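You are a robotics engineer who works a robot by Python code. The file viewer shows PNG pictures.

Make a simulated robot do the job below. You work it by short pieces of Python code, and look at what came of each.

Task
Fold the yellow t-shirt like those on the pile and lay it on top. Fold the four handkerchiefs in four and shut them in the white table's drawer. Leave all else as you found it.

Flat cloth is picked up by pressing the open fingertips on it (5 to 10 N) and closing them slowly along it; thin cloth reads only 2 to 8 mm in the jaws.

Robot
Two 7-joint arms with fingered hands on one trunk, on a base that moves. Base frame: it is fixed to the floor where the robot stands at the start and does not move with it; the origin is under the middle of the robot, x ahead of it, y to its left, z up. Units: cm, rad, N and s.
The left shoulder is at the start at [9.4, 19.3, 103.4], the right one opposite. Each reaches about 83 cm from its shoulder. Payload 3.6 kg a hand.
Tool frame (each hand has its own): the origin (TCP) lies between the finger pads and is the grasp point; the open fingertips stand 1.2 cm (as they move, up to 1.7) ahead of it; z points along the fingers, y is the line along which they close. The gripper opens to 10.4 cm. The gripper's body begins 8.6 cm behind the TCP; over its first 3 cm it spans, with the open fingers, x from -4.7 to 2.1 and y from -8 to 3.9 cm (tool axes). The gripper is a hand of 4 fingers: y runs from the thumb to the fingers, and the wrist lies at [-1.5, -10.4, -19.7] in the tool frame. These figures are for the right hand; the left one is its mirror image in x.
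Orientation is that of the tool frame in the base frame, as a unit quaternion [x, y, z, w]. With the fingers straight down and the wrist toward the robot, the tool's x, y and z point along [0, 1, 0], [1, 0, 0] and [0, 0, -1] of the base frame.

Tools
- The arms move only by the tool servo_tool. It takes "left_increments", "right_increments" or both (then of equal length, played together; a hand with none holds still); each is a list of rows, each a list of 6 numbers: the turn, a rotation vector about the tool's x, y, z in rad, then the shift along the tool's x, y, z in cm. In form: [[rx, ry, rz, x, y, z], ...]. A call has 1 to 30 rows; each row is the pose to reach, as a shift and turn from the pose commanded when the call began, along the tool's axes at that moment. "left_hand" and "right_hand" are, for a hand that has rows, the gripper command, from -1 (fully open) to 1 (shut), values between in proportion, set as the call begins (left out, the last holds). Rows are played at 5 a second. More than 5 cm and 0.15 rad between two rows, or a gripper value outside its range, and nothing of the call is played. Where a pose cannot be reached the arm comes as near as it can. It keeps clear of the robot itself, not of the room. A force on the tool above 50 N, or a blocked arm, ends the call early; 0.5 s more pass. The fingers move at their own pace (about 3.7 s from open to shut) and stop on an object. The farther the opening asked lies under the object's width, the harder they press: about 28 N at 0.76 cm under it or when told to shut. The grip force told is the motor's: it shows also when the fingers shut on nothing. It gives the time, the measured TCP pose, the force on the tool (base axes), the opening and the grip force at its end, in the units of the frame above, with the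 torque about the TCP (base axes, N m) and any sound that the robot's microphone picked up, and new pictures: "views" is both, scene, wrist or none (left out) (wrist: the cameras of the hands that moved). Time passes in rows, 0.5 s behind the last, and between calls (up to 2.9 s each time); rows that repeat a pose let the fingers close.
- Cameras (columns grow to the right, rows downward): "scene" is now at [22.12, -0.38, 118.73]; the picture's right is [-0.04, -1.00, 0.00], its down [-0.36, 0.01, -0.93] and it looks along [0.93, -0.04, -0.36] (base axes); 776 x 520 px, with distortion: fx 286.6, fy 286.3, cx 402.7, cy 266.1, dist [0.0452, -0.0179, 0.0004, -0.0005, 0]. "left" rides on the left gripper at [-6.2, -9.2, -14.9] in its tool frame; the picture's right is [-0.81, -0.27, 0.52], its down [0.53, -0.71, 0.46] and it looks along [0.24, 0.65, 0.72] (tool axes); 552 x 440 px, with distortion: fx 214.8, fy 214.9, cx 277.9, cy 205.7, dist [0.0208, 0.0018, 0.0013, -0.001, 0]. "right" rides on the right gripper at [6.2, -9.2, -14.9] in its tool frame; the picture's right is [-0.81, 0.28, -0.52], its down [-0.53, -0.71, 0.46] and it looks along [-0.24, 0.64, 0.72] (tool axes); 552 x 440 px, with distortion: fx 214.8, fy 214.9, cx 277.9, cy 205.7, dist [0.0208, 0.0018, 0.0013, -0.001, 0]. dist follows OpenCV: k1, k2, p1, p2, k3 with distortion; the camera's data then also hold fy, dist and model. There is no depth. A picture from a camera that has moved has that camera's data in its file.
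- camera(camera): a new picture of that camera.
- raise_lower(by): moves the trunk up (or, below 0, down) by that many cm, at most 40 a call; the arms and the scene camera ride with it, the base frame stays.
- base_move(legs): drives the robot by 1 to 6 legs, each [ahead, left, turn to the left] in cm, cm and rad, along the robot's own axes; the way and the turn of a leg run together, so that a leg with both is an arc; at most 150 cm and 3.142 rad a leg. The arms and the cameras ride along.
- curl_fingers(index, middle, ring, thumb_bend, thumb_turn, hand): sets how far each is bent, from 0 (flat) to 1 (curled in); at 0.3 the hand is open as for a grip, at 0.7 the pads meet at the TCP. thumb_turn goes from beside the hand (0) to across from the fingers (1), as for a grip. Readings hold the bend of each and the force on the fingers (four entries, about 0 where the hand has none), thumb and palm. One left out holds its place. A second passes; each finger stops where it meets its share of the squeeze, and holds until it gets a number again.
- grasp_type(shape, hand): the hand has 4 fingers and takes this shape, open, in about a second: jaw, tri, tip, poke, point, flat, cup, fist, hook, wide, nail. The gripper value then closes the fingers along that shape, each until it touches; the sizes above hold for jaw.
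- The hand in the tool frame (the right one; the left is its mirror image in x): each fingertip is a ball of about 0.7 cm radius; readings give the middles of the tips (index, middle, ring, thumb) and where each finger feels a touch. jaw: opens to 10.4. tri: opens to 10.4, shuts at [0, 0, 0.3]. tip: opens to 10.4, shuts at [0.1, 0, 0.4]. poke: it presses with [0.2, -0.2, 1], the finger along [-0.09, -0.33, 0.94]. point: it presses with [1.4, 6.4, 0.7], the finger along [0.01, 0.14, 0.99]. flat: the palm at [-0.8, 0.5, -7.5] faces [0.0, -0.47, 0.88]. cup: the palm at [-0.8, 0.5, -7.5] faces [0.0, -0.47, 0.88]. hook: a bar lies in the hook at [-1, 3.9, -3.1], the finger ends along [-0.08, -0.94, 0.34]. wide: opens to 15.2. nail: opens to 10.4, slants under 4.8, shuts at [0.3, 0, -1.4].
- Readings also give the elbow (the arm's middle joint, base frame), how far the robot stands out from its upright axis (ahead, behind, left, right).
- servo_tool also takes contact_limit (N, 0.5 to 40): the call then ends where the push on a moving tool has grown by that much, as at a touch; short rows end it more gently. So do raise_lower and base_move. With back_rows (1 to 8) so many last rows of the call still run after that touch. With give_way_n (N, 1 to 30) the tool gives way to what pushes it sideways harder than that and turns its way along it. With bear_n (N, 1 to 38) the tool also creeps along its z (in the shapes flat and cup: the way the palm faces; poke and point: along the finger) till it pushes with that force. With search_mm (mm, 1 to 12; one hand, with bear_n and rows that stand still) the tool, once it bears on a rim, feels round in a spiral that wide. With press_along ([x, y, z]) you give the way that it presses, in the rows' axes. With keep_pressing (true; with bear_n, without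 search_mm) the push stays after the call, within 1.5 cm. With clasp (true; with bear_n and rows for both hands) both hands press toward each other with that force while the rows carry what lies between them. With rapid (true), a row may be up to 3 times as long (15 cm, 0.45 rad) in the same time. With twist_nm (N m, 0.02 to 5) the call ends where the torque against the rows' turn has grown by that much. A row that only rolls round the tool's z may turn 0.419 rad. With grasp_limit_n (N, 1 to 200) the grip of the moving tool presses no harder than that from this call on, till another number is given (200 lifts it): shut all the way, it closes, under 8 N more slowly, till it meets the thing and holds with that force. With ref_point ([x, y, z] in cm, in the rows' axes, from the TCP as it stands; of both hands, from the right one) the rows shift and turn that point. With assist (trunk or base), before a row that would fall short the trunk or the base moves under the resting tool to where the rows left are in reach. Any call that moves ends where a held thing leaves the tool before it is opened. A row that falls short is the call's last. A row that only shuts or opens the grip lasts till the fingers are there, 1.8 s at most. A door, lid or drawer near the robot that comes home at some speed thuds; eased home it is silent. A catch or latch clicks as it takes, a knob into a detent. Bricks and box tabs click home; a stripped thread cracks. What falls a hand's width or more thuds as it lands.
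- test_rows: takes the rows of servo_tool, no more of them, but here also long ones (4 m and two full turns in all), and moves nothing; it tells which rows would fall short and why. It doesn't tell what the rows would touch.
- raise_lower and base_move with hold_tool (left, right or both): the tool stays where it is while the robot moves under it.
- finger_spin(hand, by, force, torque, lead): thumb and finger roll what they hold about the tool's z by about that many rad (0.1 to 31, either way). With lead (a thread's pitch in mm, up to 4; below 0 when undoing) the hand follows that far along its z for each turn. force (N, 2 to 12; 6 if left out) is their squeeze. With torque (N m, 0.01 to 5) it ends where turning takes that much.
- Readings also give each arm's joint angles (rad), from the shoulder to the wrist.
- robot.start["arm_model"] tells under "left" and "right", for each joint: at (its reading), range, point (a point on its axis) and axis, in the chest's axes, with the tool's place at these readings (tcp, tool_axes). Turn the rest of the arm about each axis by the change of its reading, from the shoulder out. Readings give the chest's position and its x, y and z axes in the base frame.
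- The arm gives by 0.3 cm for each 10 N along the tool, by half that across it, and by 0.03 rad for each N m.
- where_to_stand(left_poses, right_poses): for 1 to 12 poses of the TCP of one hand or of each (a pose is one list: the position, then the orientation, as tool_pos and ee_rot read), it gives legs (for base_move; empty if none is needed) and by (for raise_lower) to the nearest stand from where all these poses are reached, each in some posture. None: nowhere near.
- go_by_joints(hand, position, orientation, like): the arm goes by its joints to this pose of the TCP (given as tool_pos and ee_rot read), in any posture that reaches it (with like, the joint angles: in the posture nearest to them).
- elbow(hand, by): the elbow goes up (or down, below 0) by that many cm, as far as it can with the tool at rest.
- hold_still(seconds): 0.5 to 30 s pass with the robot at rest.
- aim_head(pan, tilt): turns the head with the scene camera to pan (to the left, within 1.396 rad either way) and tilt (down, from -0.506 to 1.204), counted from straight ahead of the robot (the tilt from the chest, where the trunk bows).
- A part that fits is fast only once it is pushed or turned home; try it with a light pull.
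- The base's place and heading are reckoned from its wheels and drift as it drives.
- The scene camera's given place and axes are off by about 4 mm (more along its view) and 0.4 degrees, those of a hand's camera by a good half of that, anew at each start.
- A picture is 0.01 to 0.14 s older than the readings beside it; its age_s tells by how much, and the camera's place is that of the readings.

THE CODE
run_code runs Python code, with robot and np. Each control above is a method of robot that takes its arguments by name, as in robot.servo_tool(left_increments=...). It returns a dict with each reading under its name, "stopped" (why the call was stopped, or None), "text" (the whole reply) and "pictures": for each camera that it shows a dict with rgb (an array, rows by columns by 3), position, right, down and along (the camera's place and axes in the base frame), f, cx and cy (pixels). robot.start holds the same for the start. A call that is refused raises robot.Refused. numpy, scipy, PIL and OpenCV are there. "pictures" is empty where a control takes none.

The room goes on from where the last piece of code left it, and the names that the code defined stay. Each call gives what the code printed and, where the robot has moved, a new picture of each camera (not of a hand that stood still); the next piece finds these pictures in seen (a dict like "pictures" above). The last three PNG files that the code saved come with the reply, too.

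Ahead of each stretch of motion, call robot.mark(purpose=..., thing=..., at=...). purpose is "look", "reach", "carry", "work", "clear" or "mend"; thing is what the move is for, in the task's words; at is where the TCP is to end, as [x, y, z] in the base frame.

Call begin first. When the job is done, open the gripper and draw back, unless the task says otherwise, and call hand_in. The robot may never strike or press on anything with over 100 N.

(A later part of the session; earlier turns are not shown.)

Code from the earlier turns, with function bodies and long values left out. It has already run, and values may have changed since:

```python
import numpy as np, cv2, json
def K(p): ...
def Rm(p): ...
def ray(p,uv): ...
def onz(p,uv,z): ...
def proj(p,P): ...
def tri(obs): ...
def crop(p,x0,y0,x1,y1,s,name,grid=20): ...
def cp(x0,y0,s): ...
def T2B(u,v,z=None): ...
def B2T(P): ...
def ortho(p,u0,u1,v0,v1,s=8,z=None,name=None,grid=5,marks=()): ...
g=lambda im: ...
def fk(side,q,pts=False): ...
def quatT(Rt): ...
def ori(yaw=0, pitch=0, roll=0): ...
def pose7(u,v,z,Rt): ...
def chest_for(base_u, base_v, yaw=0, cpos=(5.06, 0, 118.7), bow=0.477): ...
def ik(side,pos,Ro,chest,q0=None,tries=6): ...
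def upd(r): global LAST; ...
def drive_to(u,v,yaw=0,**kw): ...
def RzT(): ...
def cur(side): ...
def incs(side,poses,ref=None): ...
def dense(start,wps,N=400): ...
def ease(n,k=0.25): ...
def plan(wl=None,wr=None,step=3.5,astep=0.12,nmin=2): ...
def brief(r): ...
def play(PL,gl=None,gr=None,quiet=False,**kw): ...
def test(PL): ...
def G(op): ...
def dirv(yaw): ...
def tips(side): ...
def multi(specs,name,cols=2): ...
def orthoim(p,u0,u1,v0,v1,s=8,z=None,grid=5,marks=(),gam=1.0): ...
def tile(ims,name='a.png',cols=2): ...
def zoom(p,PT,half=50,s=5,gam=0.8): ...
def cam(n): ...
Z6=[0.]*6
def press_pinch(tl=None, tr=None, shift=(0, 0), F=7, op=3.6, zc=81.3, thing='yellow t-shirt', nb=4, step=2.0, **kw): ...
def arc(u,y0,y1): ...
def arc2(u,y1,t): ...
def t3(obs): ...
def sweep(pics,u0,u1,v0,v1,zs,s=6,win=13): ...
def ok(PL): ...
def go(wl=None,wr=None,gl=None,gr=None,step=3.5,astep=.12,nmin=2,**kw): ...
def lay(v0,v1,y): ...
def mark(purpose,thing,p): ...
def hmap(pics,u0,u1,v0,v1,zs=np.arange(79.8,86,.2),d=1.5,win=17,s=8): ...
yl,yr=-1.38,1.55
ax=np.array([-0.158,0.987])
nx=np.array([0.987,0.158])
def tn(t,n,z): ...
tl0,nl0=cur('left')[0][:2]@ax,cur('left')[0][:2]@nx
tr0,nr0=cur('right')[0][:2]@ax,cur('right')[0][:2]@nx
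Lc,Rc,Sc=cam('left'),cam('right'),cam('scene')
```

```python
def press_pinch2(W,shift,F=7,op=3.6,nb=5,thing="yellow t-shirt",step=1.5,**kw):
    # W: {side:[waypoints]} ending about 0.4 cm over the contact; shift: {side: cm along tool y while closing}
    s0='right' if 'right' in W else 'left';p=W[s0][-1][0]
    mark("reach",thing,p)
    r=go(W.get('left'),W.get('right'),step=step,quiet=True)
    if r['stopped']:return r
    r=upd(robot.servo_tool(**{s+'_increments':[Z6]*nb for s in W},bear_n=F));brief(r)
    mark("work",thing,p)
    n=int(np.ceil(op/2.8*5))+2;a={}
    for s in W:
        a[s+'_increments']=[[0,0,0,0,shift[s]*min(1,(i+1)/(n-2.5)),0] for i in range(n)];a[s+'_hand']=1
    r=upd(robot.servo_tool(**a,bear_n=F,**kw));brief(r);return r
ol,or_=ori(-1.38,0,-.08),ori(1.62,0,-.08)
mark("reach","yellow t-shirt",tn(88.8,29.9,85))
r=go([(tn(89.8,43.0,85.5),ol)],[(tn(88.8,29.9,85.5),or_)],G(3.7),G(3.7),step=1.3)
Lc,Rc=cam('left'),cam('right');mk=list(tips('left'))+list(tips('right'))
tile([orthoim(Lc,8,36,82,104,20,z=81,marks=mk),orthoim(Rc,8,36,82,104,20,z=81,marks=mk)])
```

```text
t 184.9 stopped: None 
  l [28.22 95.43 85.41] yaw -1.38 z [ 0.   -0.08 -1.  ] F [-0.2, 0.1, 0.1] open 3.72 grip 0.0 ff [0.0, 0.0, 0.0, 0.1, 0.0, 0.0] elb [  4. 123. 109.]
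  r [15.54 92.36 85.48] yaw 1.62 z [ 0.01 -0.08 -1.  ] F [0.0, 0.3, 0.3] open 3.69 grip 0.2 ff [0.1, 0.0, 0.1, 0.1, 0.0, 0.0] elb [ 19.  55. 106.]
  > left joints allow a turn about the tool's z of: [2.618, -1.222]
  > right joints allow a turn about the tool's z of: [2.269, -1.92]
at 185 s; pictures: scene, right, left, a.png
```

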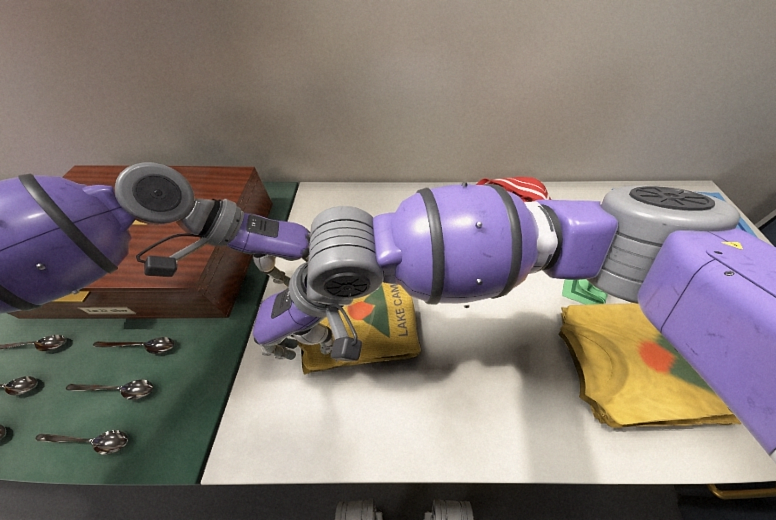

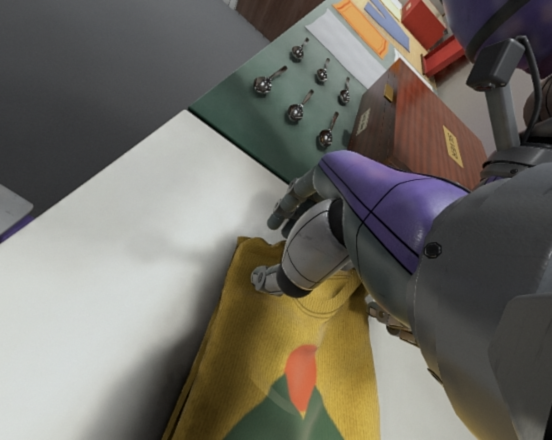

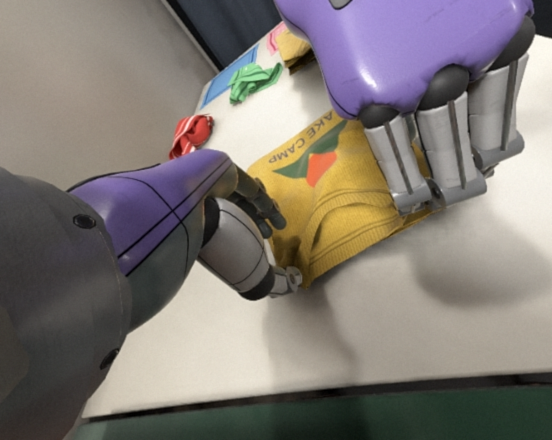

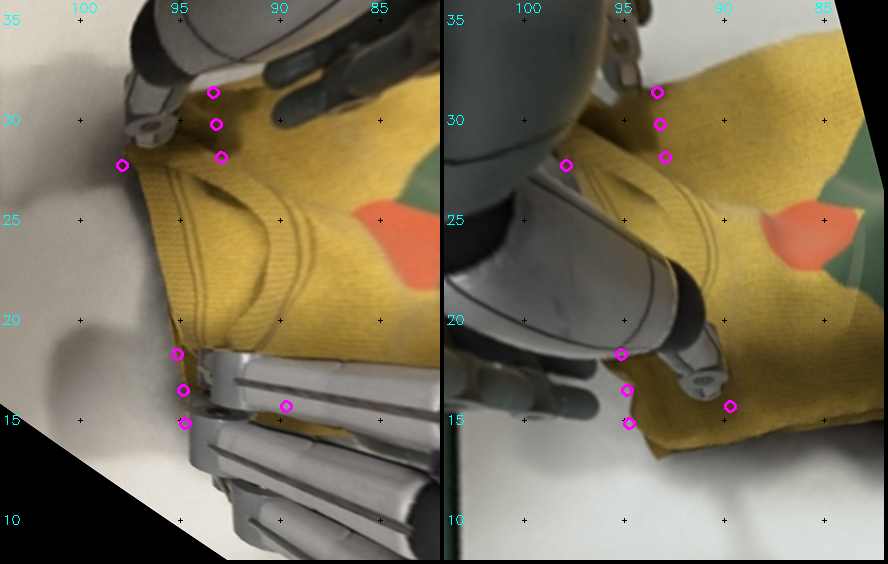

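```python
r=press_pinch2({'left':[((28.7,95.85,84),ol),((28.7,95.85,82.2),None)],'right':[((15.6,92.75,84),or_),((15.6,92.75,82.2),None)]},{'left':1.7,'right':-1.7},F=8,op=3.7,nb=6,step=1.2)
mark("carry","yellow t-shirt",(17,88,89))
pl0,pr0=cur('left')[0],cur('right')[0];A3=np.r_[ax,0];UP=np.array([0,0,1.])
r=go([(pl0+2.5*UP-.3*A3,None),(pl0+7*UP-2*A3,None)],[(pr0+2.5*UP-.3*A3,None),(pr0+7*UP-2*A3,None)],step=1.5)
Lc,Rc,Sc=cam('left'),cam('right'),cam('scene')
tile([zoom(Lc,cur('left')[0]-[6,0,3],150,2),zoom(Rc,cur('right')[0]-[0,3,3],150,2),zoom(Sc,(20,86,84),80,3.7)],cols=3)
```

```text
t 187.9 stopped: None 
  l [28.77 95.74 81.56] yaw -1.37 z [ 0.   -0.08 -1.  ] F [0.0, 1.1, 7.8] open 3.78 grip 0.0 ff [0.1, 0.0, 0.0, 0.1, 0.1, 0.0] elb [  4. 123. 107.]
  r [15.51 92.76 81.54] yaw 1.62 z [ 0.   -0.08 -1.  ] F [0.6, 1.0, 6.7] open 3.87 grip 0.1 ff [0.1, 0.0, 0.0, 0.0, 0.0, 0.0] elb [ 18.  55. 104.]
  > left joints allow a turn about the tool's z of: [2.618, -1.222]
  > right joints allow a turn about the tool's z of: [1.571, -1.92]
t 190.3 stopped: None 
  l [29.01 94.13 81.69] yaw -1.37 z [ 0.   -0.08 -1.  ] F [-2.2, 0.6, 6.7] open 0.21 grip 28.0 ff [0.0, 0.1, 0.1, 0.0, 0.1, 0.0] elb [  5. 122. 107.]
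  r [15.65 91.15 81.77] yaw 1.62 z [ 0.   -0.08 -1.  ] F [0.8, 2.0, 8.3] open 0.0 grip 28.1 ff [0.0, 0.0, 0.0, 0.0, 0.0, 0.0] elb [ 18.  54. 104.]
  > left joints allow a turn about the tool's z of: [2.618, -1.222]
  > right joints allow a turn about the tool's z of: [1.571, -1.92]
t 192.5 stopped: None 
  l [29.36 92.13 88.47] yaw -1.37 z [ 0.   -0.07 -1.  ] F [-0.5, -0.5, -0.3] open 0.21 grip 28.4 ff [0.0, 0.0, 0.0, 0.1, 0.1, 0.0] elb [  6. 122. 109.]
  r [16.   89.03 88.45] yaw 1.62 z [ 0.   -0.08 -1.  ] F [0.6, 0.5, -0.1] open 0.0 grip 27.7 ff [0.1, 0.0, 0.0, 0.1, 0.0, 0.1] elb [ 19.  51. 108.]
  > left joints allow a turn about the tool's z of: [2.618, -1.222]
  > right joints allow a turn about the tool's z of: [2.618, -1.92]
at 193 s; pictures: scene, right, left, a.png
```

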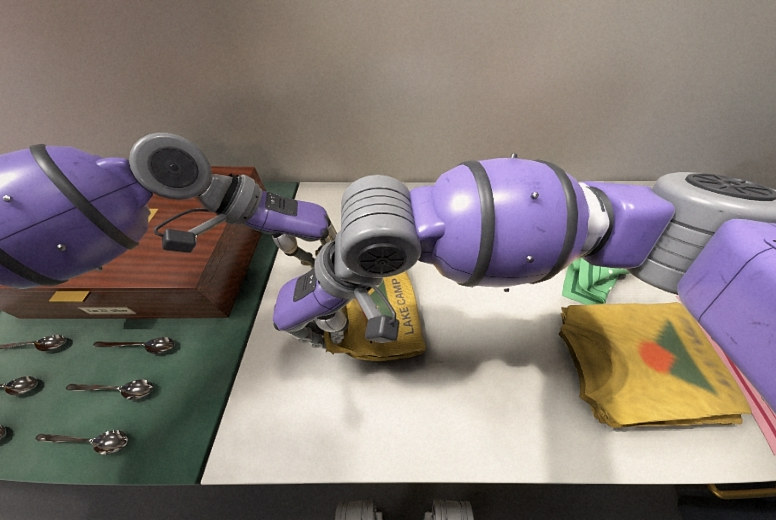

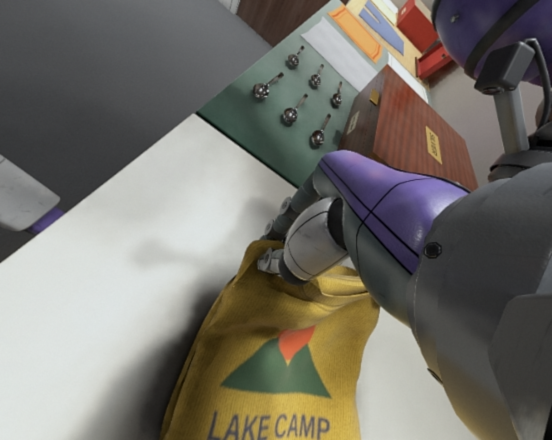

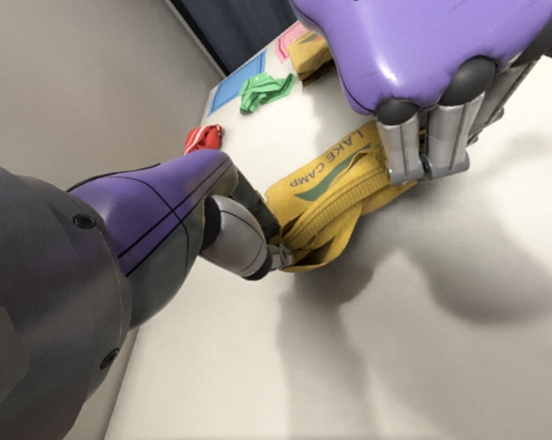

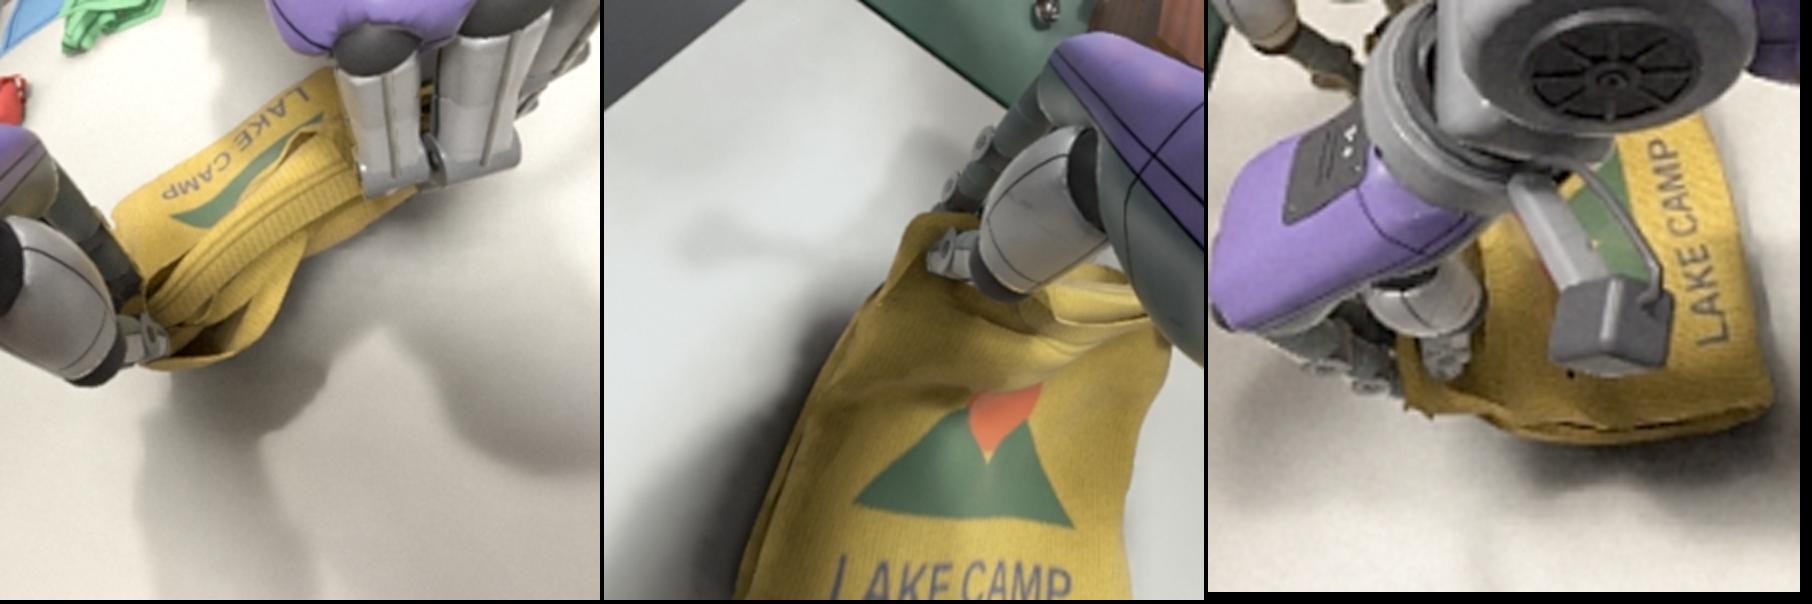

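```python
mark("carry","yellow t-shirt",(9.1,34,104.5))
r=go([((30.3,86,95),None),((31,80,101.5),ori(-1.45,0,-.05)),((31.6,75.5,104.7),ori(-1.5,0,0))],
     [((17,83.5,95),None),((17.7,78.8,101.5),ori(1.53,0,-.05)),((18.2,74.8,104.7),ori(1.46,0,0))],step=2.0)
r=drive_to(-26,37.0);brief(r)
Lc,Rc,Sc=cam('left'),cam('right'),cam('scene')
tile([zoom(Lc,(15,36,90),150,2),zoom(Rc,(15,36,90),150,2),zoom(Sc,(15,38,88),100,3)],cols=3)
```

```text
t 196.0 stopped: None 
  l [ 31.54  75.62 104.75] yaw -1.50 z [ 0.   -0.01 -1.  ] F [-0.2, 0.0, -0.3] open 0.15 grip 28.1 ff [0.0, 0.1, 0.1, 0.1, 0.2, 0.0] elb [ 18. 110. 115.]
  r [ 18.23  74.73 104.59] yaw 1.46 z [-0. -0. -1.] F [0.4, 0.3, -0.1] open 0.0 grip 27.7 ff [0.0, 0.0, 0.1, 0.1, 0.0, 0.1] elb [ 13.  37. 116.]
  > left joints allow a turn about the tool's z of: [2.269, -1.222]
  > right joints allow a turn about the tool's z of: [0.698, -1.745]
base [-26.75  37.27] -0.009 None
t 200.7 stopped: None 
  l [ 22.14  35.04 104.71] yaw -1.51 z [ 0.   -0.01 -1.  ] F [-0.2, 0.0, -0.4] open 0.15 grip 27.7 ff [0.0, 0.0, 0.0, 0.0, 0.0, 0.0] elb [  9.  70. 115.]
  r [  8.81  34.37 104.64] yaw 1.45 z [-0.01  0.   -1.  ] F [0.4, -0.6, -0.5] open 0.0 grip 28.1 ff [0.0, 0.0, 0.1, 0.0, 0.0, 0.0] elb [  3.  -3. 116.]
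at 201 s; pictures: scene, right, left, a.png
```

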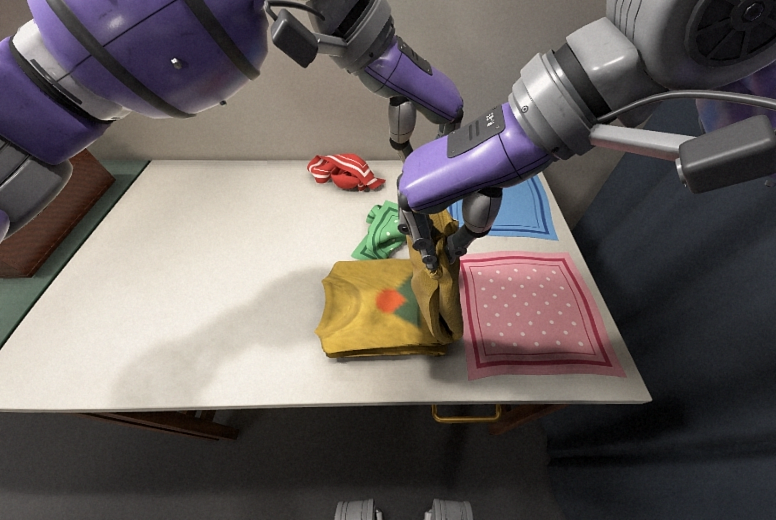

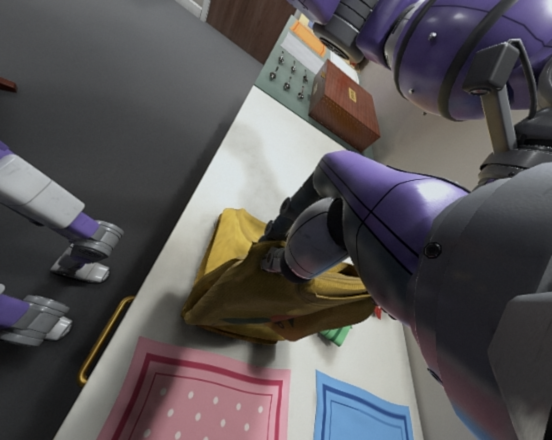

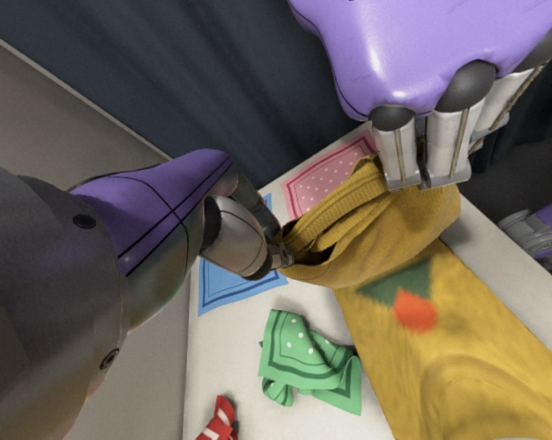

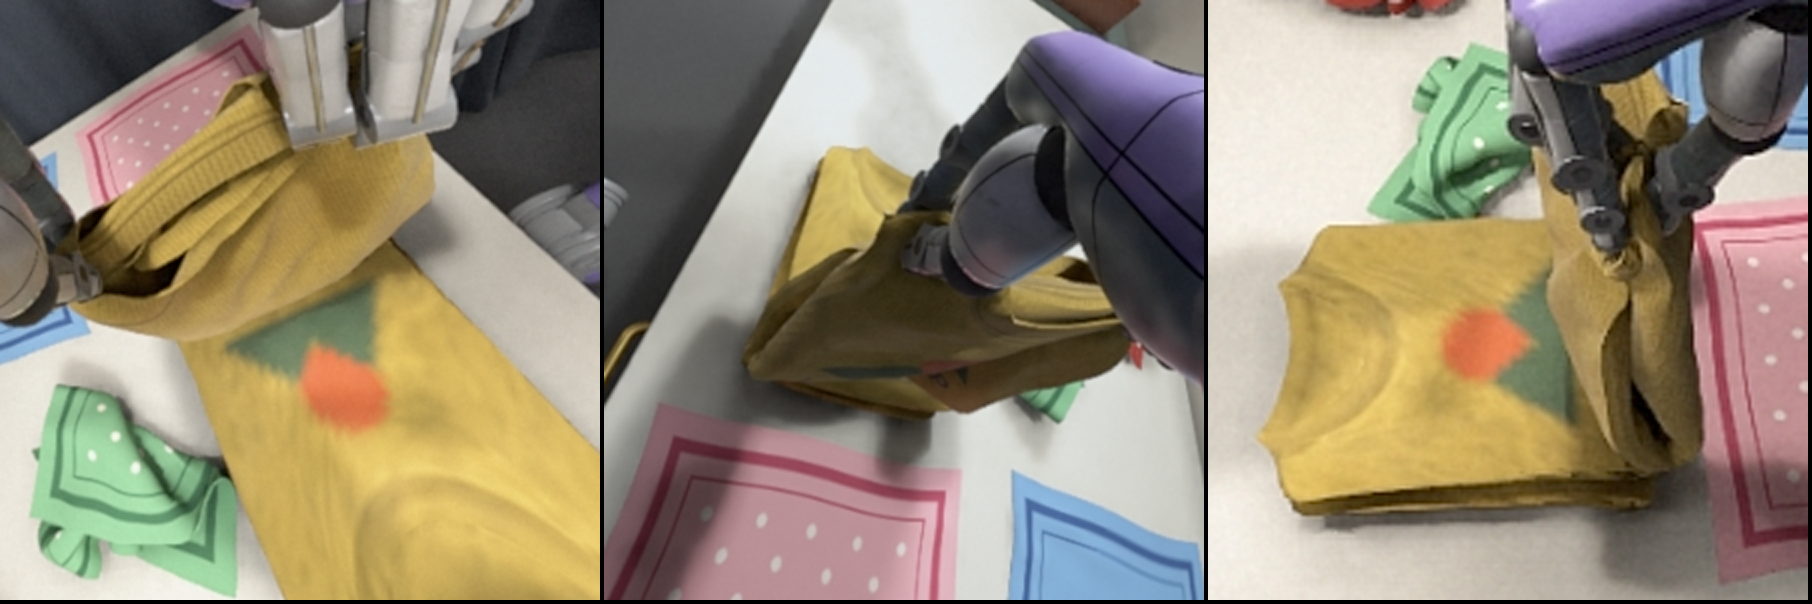

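```python
Lc,Rc,Sc=seen['left'],seen['right'],seen['scene']
print('near low corner',t3([(Rc,(185,318)),(Sc,(456,342))]))
print('pile collar near tip',t3([(Rc,(243,209)),(Sc,(316,332))]),'near shoulder',t3([(Rc,(224,209)),(Sc,(326,352))]))
tile([orthoim(Sc,0,32,24,58,18,z=83.3),orthoim(Lc,0,32,24,58,18,z=83.3)])
```

```text
near low corner (array([ 6.5 , 29.55, 86.44]), [0.47, 0.47])
pile collar near tip (array([10.18, 52.46, 81.54]), [0.19, 0.19]) near shoulder (array([ 6.43, 50.06, 82.07]), [0.15, 0.15])
at 201 s; pictures: a.png
```

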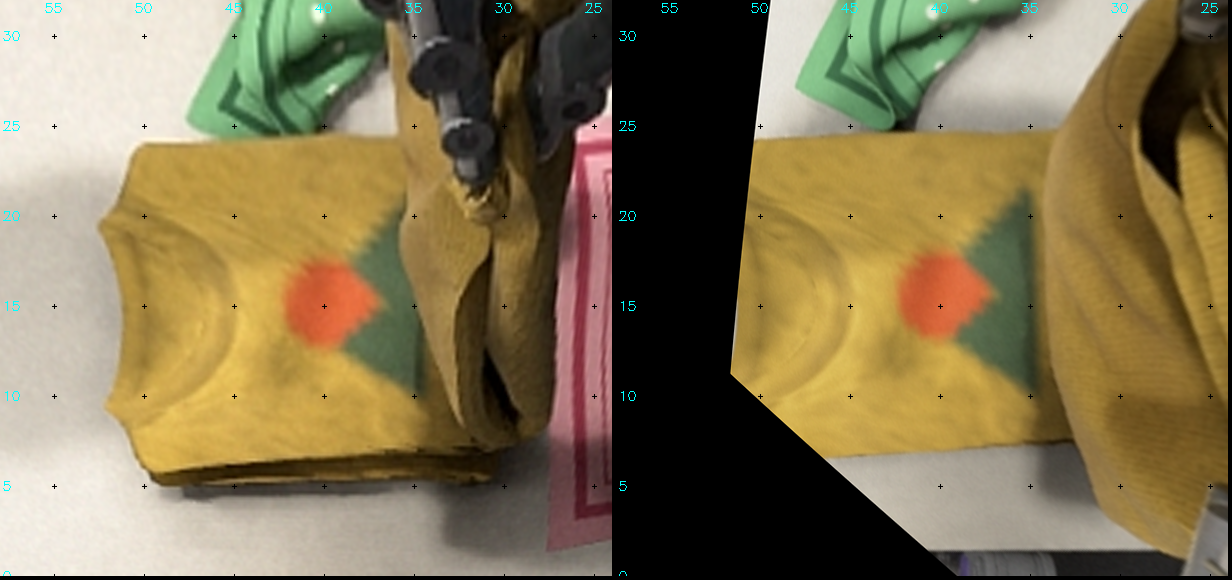

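```python
Lc,Rc,Sc=cam('left'),cam('right'),cam('scene')
crop(Rc,170,220,400,380,4,'a.png');crop(Sc,390,200,480,370,5,'b.png',grid=10)
```

```text
at 201 s; pictures: a.png, b.png
```

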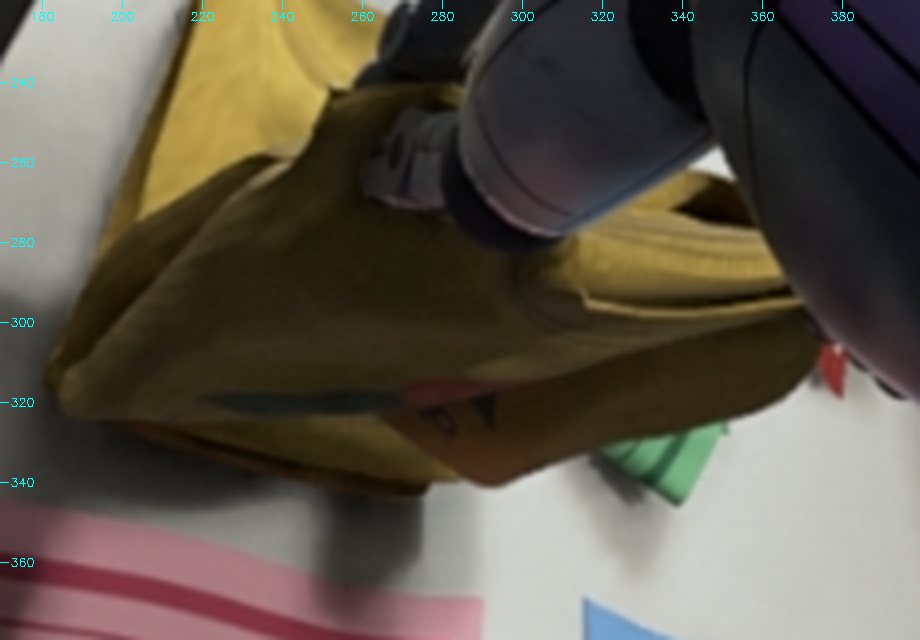

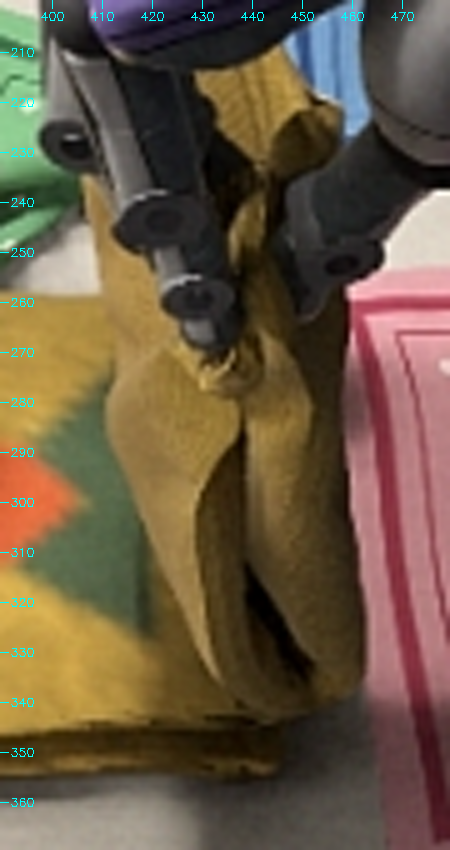

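```python
mark("carry","yellow t-shirt",(8.9,47.2,85.8))
def lay2(u,dv,y):
    return [((u,36.3+dv,103),None),((u,39+dv,100),None),((u,43+dv,95),None),((u,46+dv,89.5),ori(y,0,-.08)),((u,47.2+dv,85.9),None)]
r=go(lay2(22.25,.75,-1.52),lay2(8.9,0,1.46),step=1.5)
Lc,Rc,Sc=cam('left'),cam('right'),cam('scene')
tile([orthoim(Sc,0,32,24,58,16,z=85),orthoim(Rc,0,32,24,58,16,z=85),orthoim(Lc,0,32,24,58,16,z=85)],cols=3)
```

```text
t 205.6 stopped: None 
  l [22.21 47.77 86.32] yaw -1.52 z [ 0.   -0.09 -1.  ] F [0.0, -1.0, 8.1] open 0.15 grip 27.6 ff [0.0, 0.0, 0.1, 0.0, 0.0, 0.1] elb [  1.  78. 107.]
  r [ 8.89 47.19 86.32] yaw 1.46 z [ 0.01 -0.08 -1.  ] F [1.0, -2.9, 11.7] open 0.0 grip 27.9 ff [0.0, 0.1, 0.1, 0.0, 0.1, 0.1] elb [  8.   9. 106.]
  > left joints allow a turn about the tool's z of: [2.443, -1.222]
  > right joints allow a turn about the tool's z of: [1.396, -1.745]
at 206 s; pictures: scene, right, left, a.png
```

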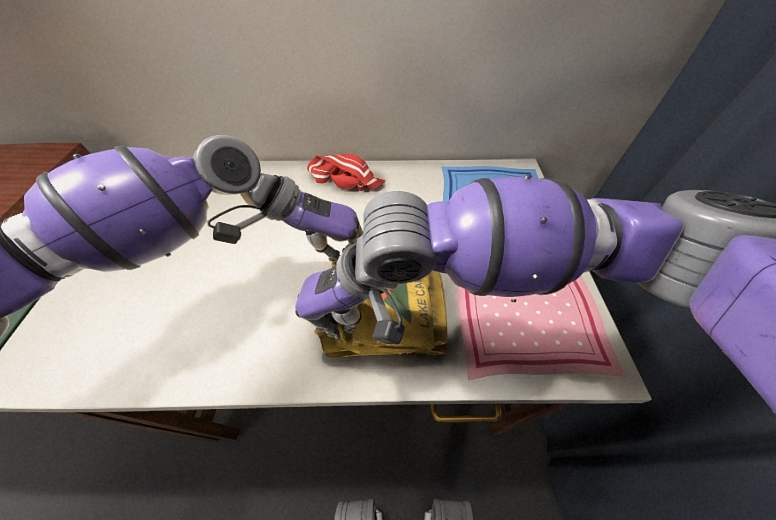

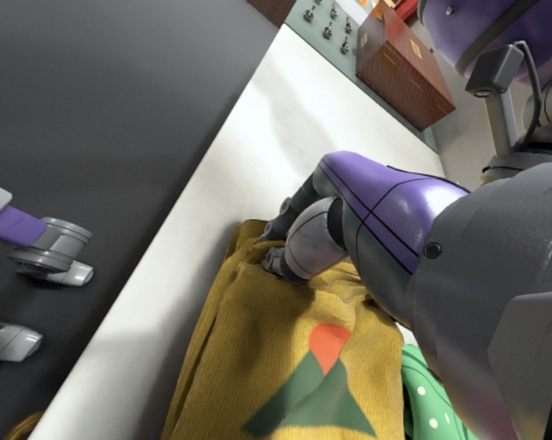

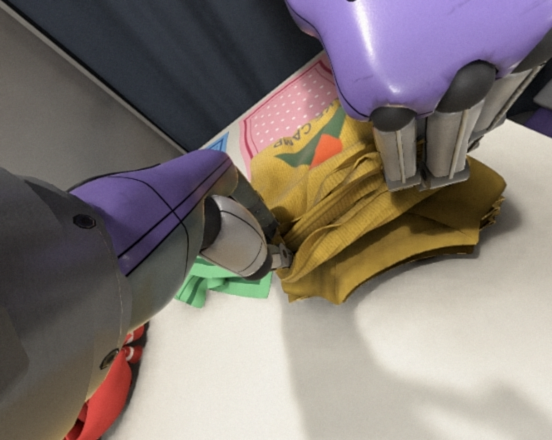

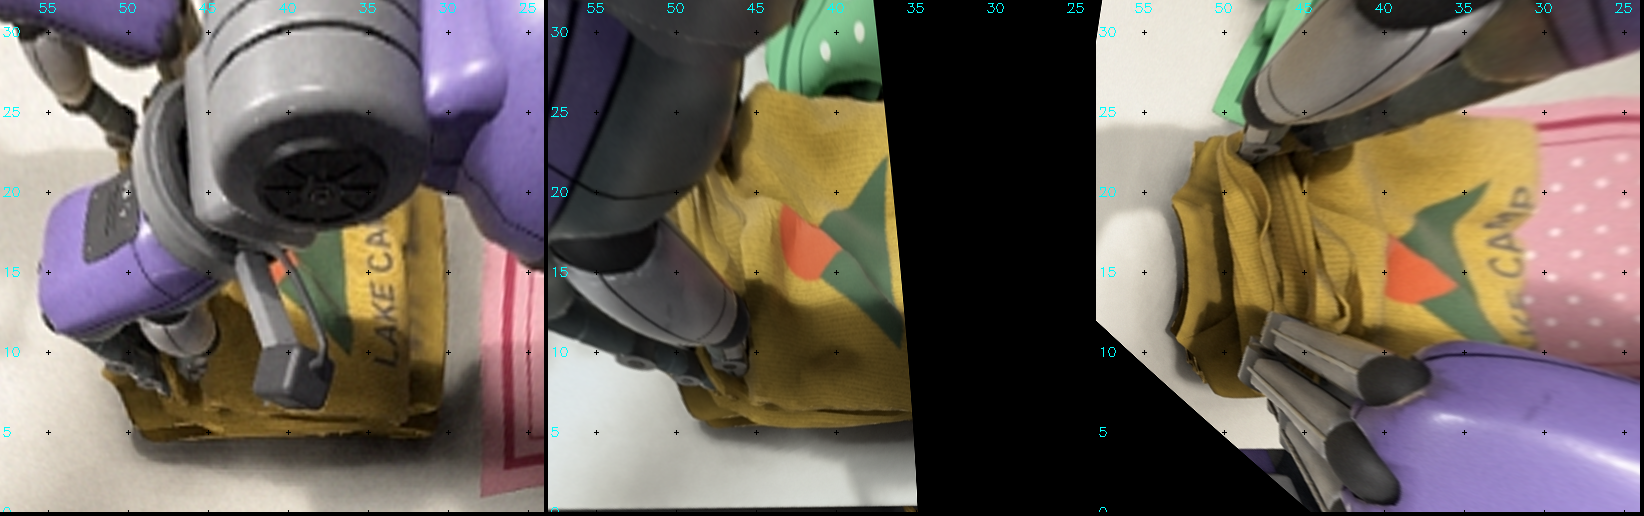

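```python
mark("clear","yellow t-shirt",(8.9,49,87))
r=go([((22.25,49.7,86.9),None)],[((8.9,49.1,86.9),None)],G(3.7),G(3.7),step=.4,nmin=7)
r=go([((22.3,50.5,89.5),None),((26,60,94),ori(-1.0))],[((8.9,49.8,89.5),None),((10,32,95),ori(1.0))],step=3)
Lc,Rc,Sc=cam('left'),cam('right'),cam('scene')
tile([orthoim(Sc,0,32,24,58,16,z=86),orthoim(Rc,0,32,24,58,16,z=86),orthoim(Lc,0,32,24,58,16,z=86)],cols=3)
```

```text
t 207.5 stopped: None 
  l [22.25 49.81 86.47] yaw -1.52 z [-0.   -0.08 -1.  ] F [0.3, 0.0, 0.2] open 2.61 grip 3.4 ff [0.0, 0.0, 0.0, 0.0, 0.0, 0.0] elb [ -0.  79. 107.]
  r [ 8.88 49.11 86.51] yaw 1.46 z [ 0.   -0.08 -1.  ] F [-0.2, -0.3, 1.1] open 3.66 grip 0.0 ff [0.0, 0.0, 0.0, 0.0, 0.0, 0.1] elb [  8.  11. 106.]
  > left joints allow a turn about the tool's z of: [2.443, -1.222]
  > right joints allow a turn about the tool's z of: [2.618, -1.745]
t 210.8 stopped: None 
  l [25.99 60.04 94.03] yaw -1.00 z [ 0.  0. -1.] F [0.0, -0.1, -0.1] open 3.42 grip 0.0 ff [0.1, 0.1, 0.0, 0.0, 0.1, 0.0] elb [ -4.  83. 112.]
  r [10.   32.02 95.01] yaw 1.00 z [ 0. -0. -1.] F [-0.1, 0.0, 0.3] open 3.54 grip 0.0 ff [0.0, 0.0, 0.0, 0.0, 0.0, 0.0] elb [ -1.  -6. 112.]
  > left joints allow a turn about the tool's z of: [2.618, -3.142]
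  > right joints allow a turn about the tool's z of: [0.175, -3.84]
at 211 s; pictures: scene, right, left, a.png
```

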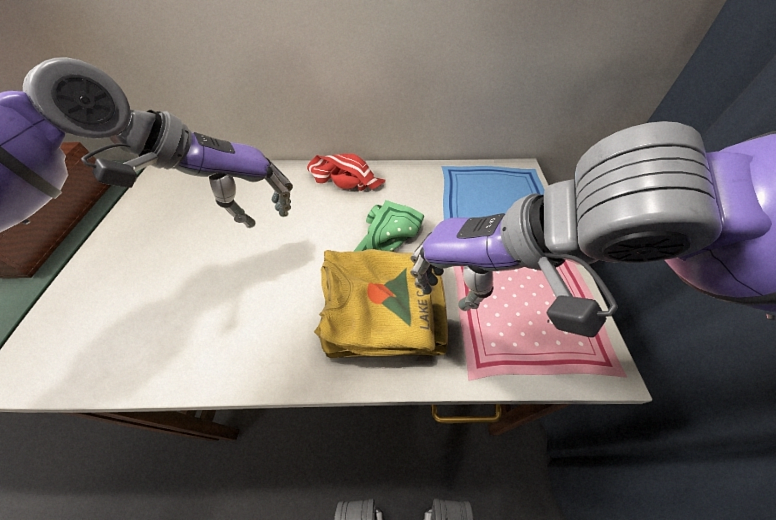

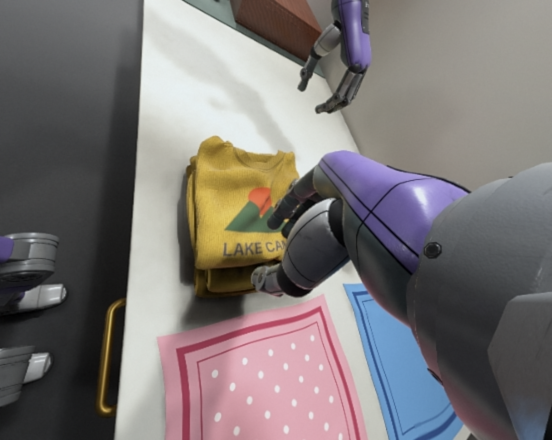

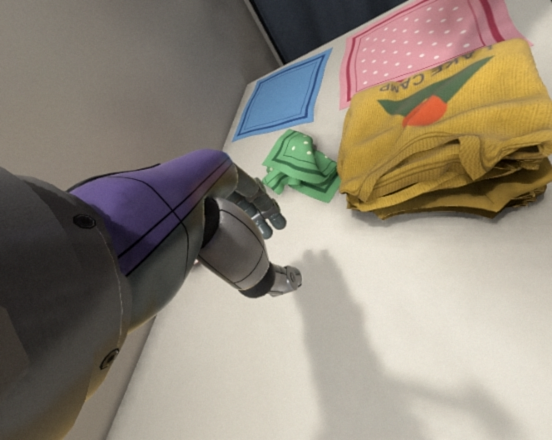

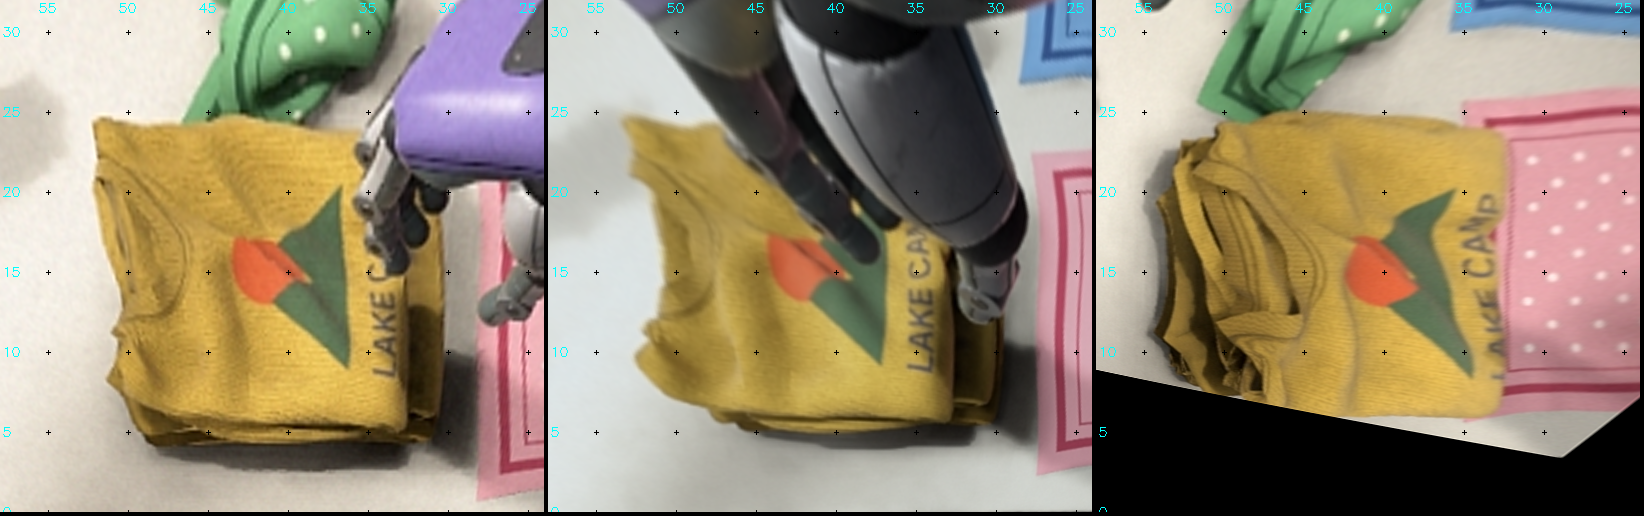

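```python
hmap([Sc,Rc,Lc],6,24,31,53,zs=np.arange(83.5,91,.2),d=2,win=21)
crop(Lc,320,20,552,240,5,'a.png');crop(Rc,170,120,310,310,5,'b.png')
```

```text
v   53.0  51.0  49.0  47.0  45.0  43.0  41.0  39.0  37.0  35.0  33.0  31.0
 24.0     .     .     .     .     .     .     .     .     .     .     .     .
 22.0  83.5     .  88.1     .     .     .     .  85.7  90.9  90.9     .     .
 20.0  83.5  85.7     .  87.5  87.7     .     .     .     .     .     .     .
 18.0  83.5  86.1  87.9  87.7     .     .     .     .  85.7     .     .     .
 16.0  83.7     .  88.1  87.9     .  87.3     .  85.9  86.1     .     .     .
 14.0  83.7     .     .  88.1  88.1  85.3  84.3  86.9  86.5  83.5     .     .
 12.0     .     .  83.5  88.1  88.3  87.7  87.3  87.5  86.9  86.9  85.5     .
 10.0  83.5  85.9     .  86.1  88.1  87.5  86.5  87.9  87.5  87.1  85.9  85.7
  8.0     .     .  89.7  85.9     .  87.1  86.9  87.3  87.5  85.3  86.1     .
  6.0  84.1  83.5  90.5     .  84.7  86.1  87.1  89.7  89.3  88.7  89.5     .
at 211 s; pictures: a.png, b.png
```

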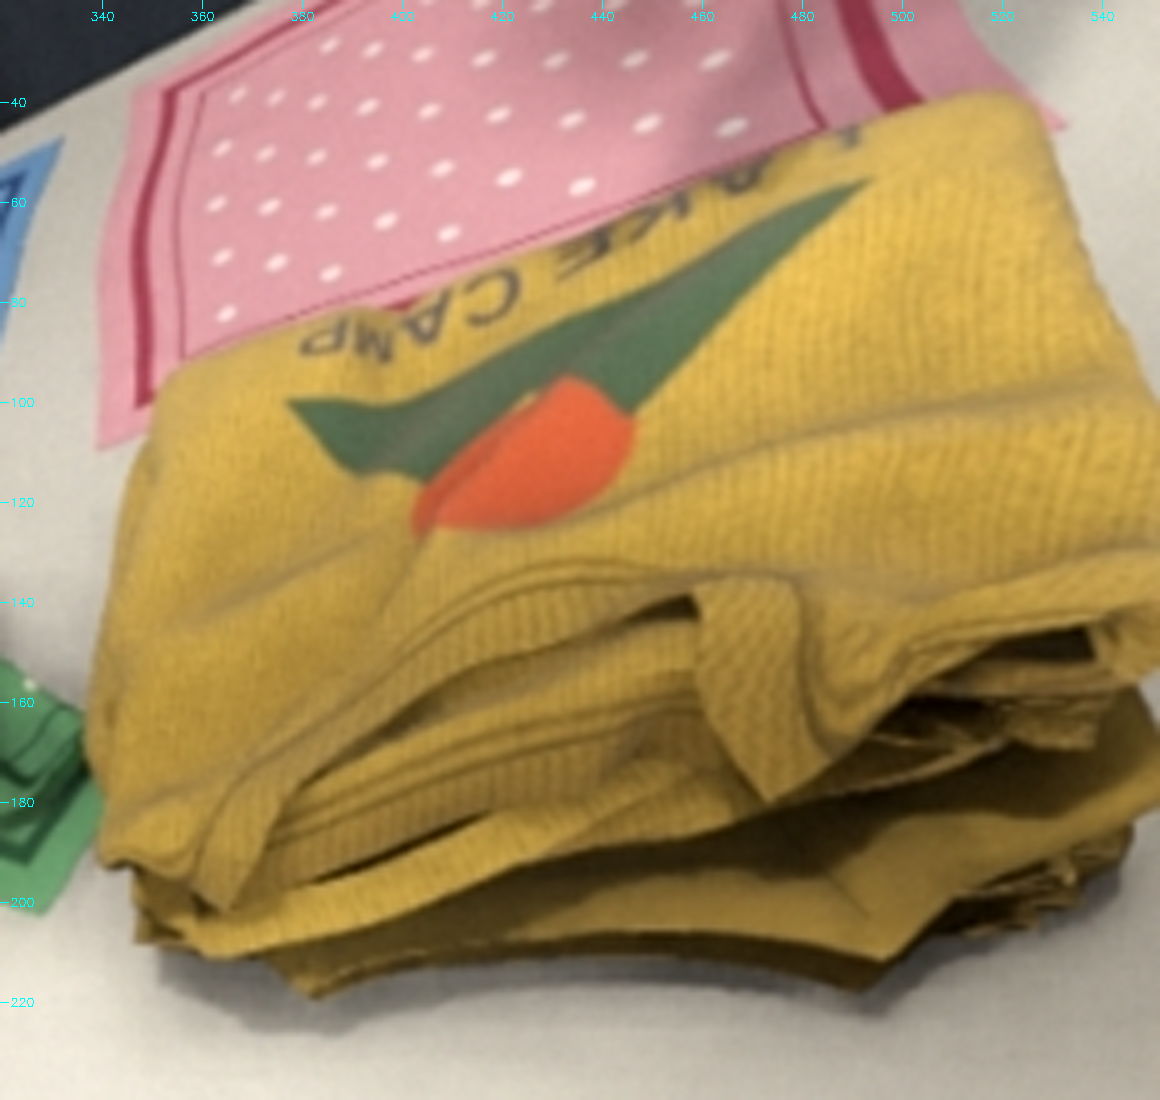

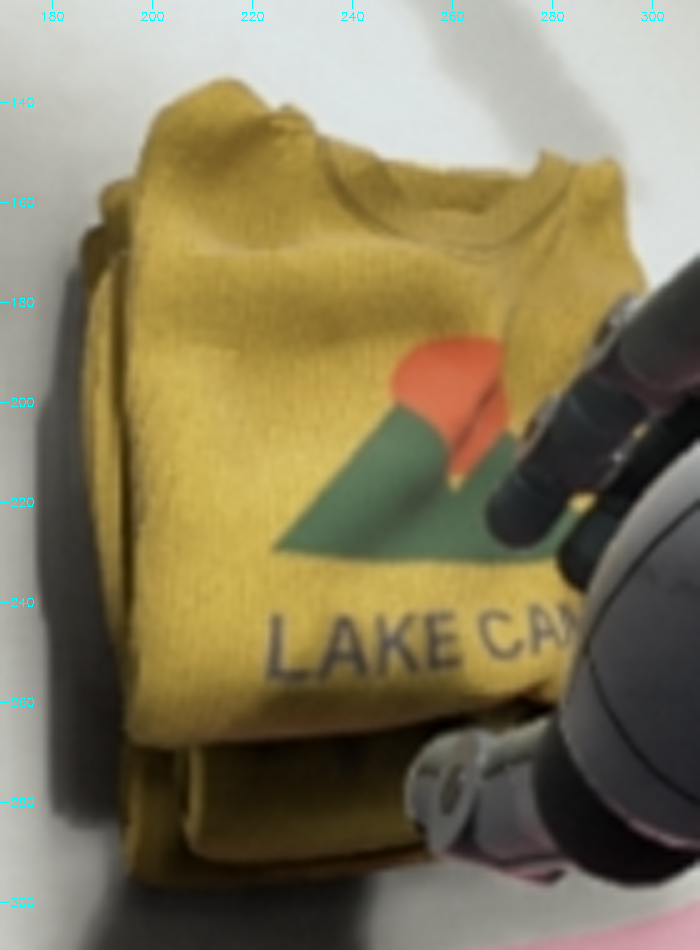

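```python
mark("work","yellow t-shirt",(14,35.5,86.5))
r=go([((19,50,94),ori(-.4)),((15.2,44.3,91.5),ori(-.05))],[((13.8,35,91),ori(1.45)),((13.8,35.6,87.0),None)],G(9.2),G(1.0),step=1.8,nmin=10,quiet=True)
r=upd(robot.servo_tool(right_increments=[Z6]*5,bear_n=3,keep_pressing=True));brief(r)
print(tips('left'))
mark("work","yellow t-shirt",(15.2,53,87))
r=go([((15.2,43.8,88.5),None),((15.2,44.6,87.2),None),((15.2,48,87.05),None),((15.2,52.5,86.9),None),((15.2,54,88.5),None),((17,58,94),ori(-.5))],None,step=1.3)
mark("clear","yellow t-shirt",(14,27,94))
r=go(None,[((13.8,35.4,90),None),((15,26,94),ori(.9))],gr=G(3.4),step=2.5)
Lc,Rc,Sc=cam('left'),cam('right'),cam('scene')
tile([orthoim(Sc,0,32,24,58,16,z=86.8),orthoim(Rc,0,32,24,58,16,z=86.8),orthoim(Lc,0,32,24,58,16,z=86.8)],cols=3)
hmap([Sc,Rc,Lc],6,24,31,53,zs=np.arange(83.5,91,.2),d=2,win=21)
```

```text
t 215.6 stopped: None 
  l [15.26 44.24 91.59] yaw -0.05 z [-0. -0. -1.] F [0.0, 0.1, 0.0] open 9.12 grip 0.0 ff [0.0, 0.0, 0.0, 0.0, 0.1, 0.1] elb [  4.  75. 106.]
  r [13.72 35.55 86.46] yaw 1.45 z [-0.01  0.   -1.  ] F [0.0, 0.0, 0.3] open 0.87 grip 0.0 ff [0.1, 0.1, 0.0, 0.0, 0.1, 0.0] elb [  2.  -1. 108.]
  > right joints allow a turn about the tool's z of: [1.396, -2.269]
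[[20.55 43.41 91.12]
 [20.59 44.98 91.25]
 [20.86 46.76 91.68]
 [ 9.9  44.49 91.31]]
t 221.4 stopped: None 
  l [16.91 58.04 94.03] yaw -0.50 z [ 0.  0. -1.] F [-0.1, -0.1, 0.0] open 9.12 grip 0.0 ff [0.0, 0.0, 0.1, 0.0, 0.0, 0.0] elb [-10.  87. 114.]
  r [13.76 35.6  85.71] yaw 1.45 z [-0.  0. -1.] F [0.4, 0.0, 3.0] open 0.57 grip 0.9 ff [0.1, 0.0, 0.1, 0.1, 0.0, 0.1] elb [  2.  -1. 107.]
  > left joints allow a turn about the tool's z of: [3.665, -2.094]
t 223.8 stopped: None 
  l [16.91 58.04 94.02] yaw -0.49 z [ 0.  0. -1.] F [-0.1, -0.1, 0.0] open 9.12 grip 0.1 ff [0.1, 0.1, 0.0, 0.0, 0.1, 0.0] elb [-10.  87. 114.]
  r [14.96 25.98 93.88] yaw 0.90 z [ 0.  0. -1.] F [-0.2, 0.0, 0.4] open 3.21 grip 0.0 ff [0.0, 0.0, 0.0, 0.0, 0.0, 0.1] elb [ -5.  -8. 113.]
  > right joints allow a turn about the tool's z of: [2.269, -3.491]
   v   53.0  51.0  49.0  47.0  45.0  43.0  41.0  39.0  37.0  35.0  33.0  31.0
 24.0  86.5  85.7  84.9  84.9  84.5  83.7     .     .     .  84.3     .     .
 22.0  86.5  86.1  87.5  87.5  86.7  86.7  84.3  87.3     .  86.5  84.7     .
 20.0  85.3  87.7  88.1  86.5  89.7  86.9  86.5  85.7     .  87.9     .     .
 18.0  85.1     .  88.7  88.7     .  85.7  85.9  85.5  85.9     .  86.5  86.3
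 16.0     .     .  86.9  87.1     .  86.7     .  86.3  85.5     .  86.3  86.3
 14.0  83.9  86.1  86.9  90.9     .  86.7  86.5  86.3  85.5     .  86.1  86.1
 12.0  85.3  86.3  86.7  86.9     .  87.1  86.9  86.5  86.1     .  86.1  85.9
 10.0  85.5  86.3  86.9     .     .     .     .  86.7  86.5     .     .  86.1
  8.0  84.9  90.5  88.3  83.5     .     .     .  83.9     .     .  86.7  87.1
  6.0  85.5  85.5  83.5     .     .     .     .  86.3  86.3  86.3     .  83.5
at 224 s; pictures: scene, right, left, a.png
```

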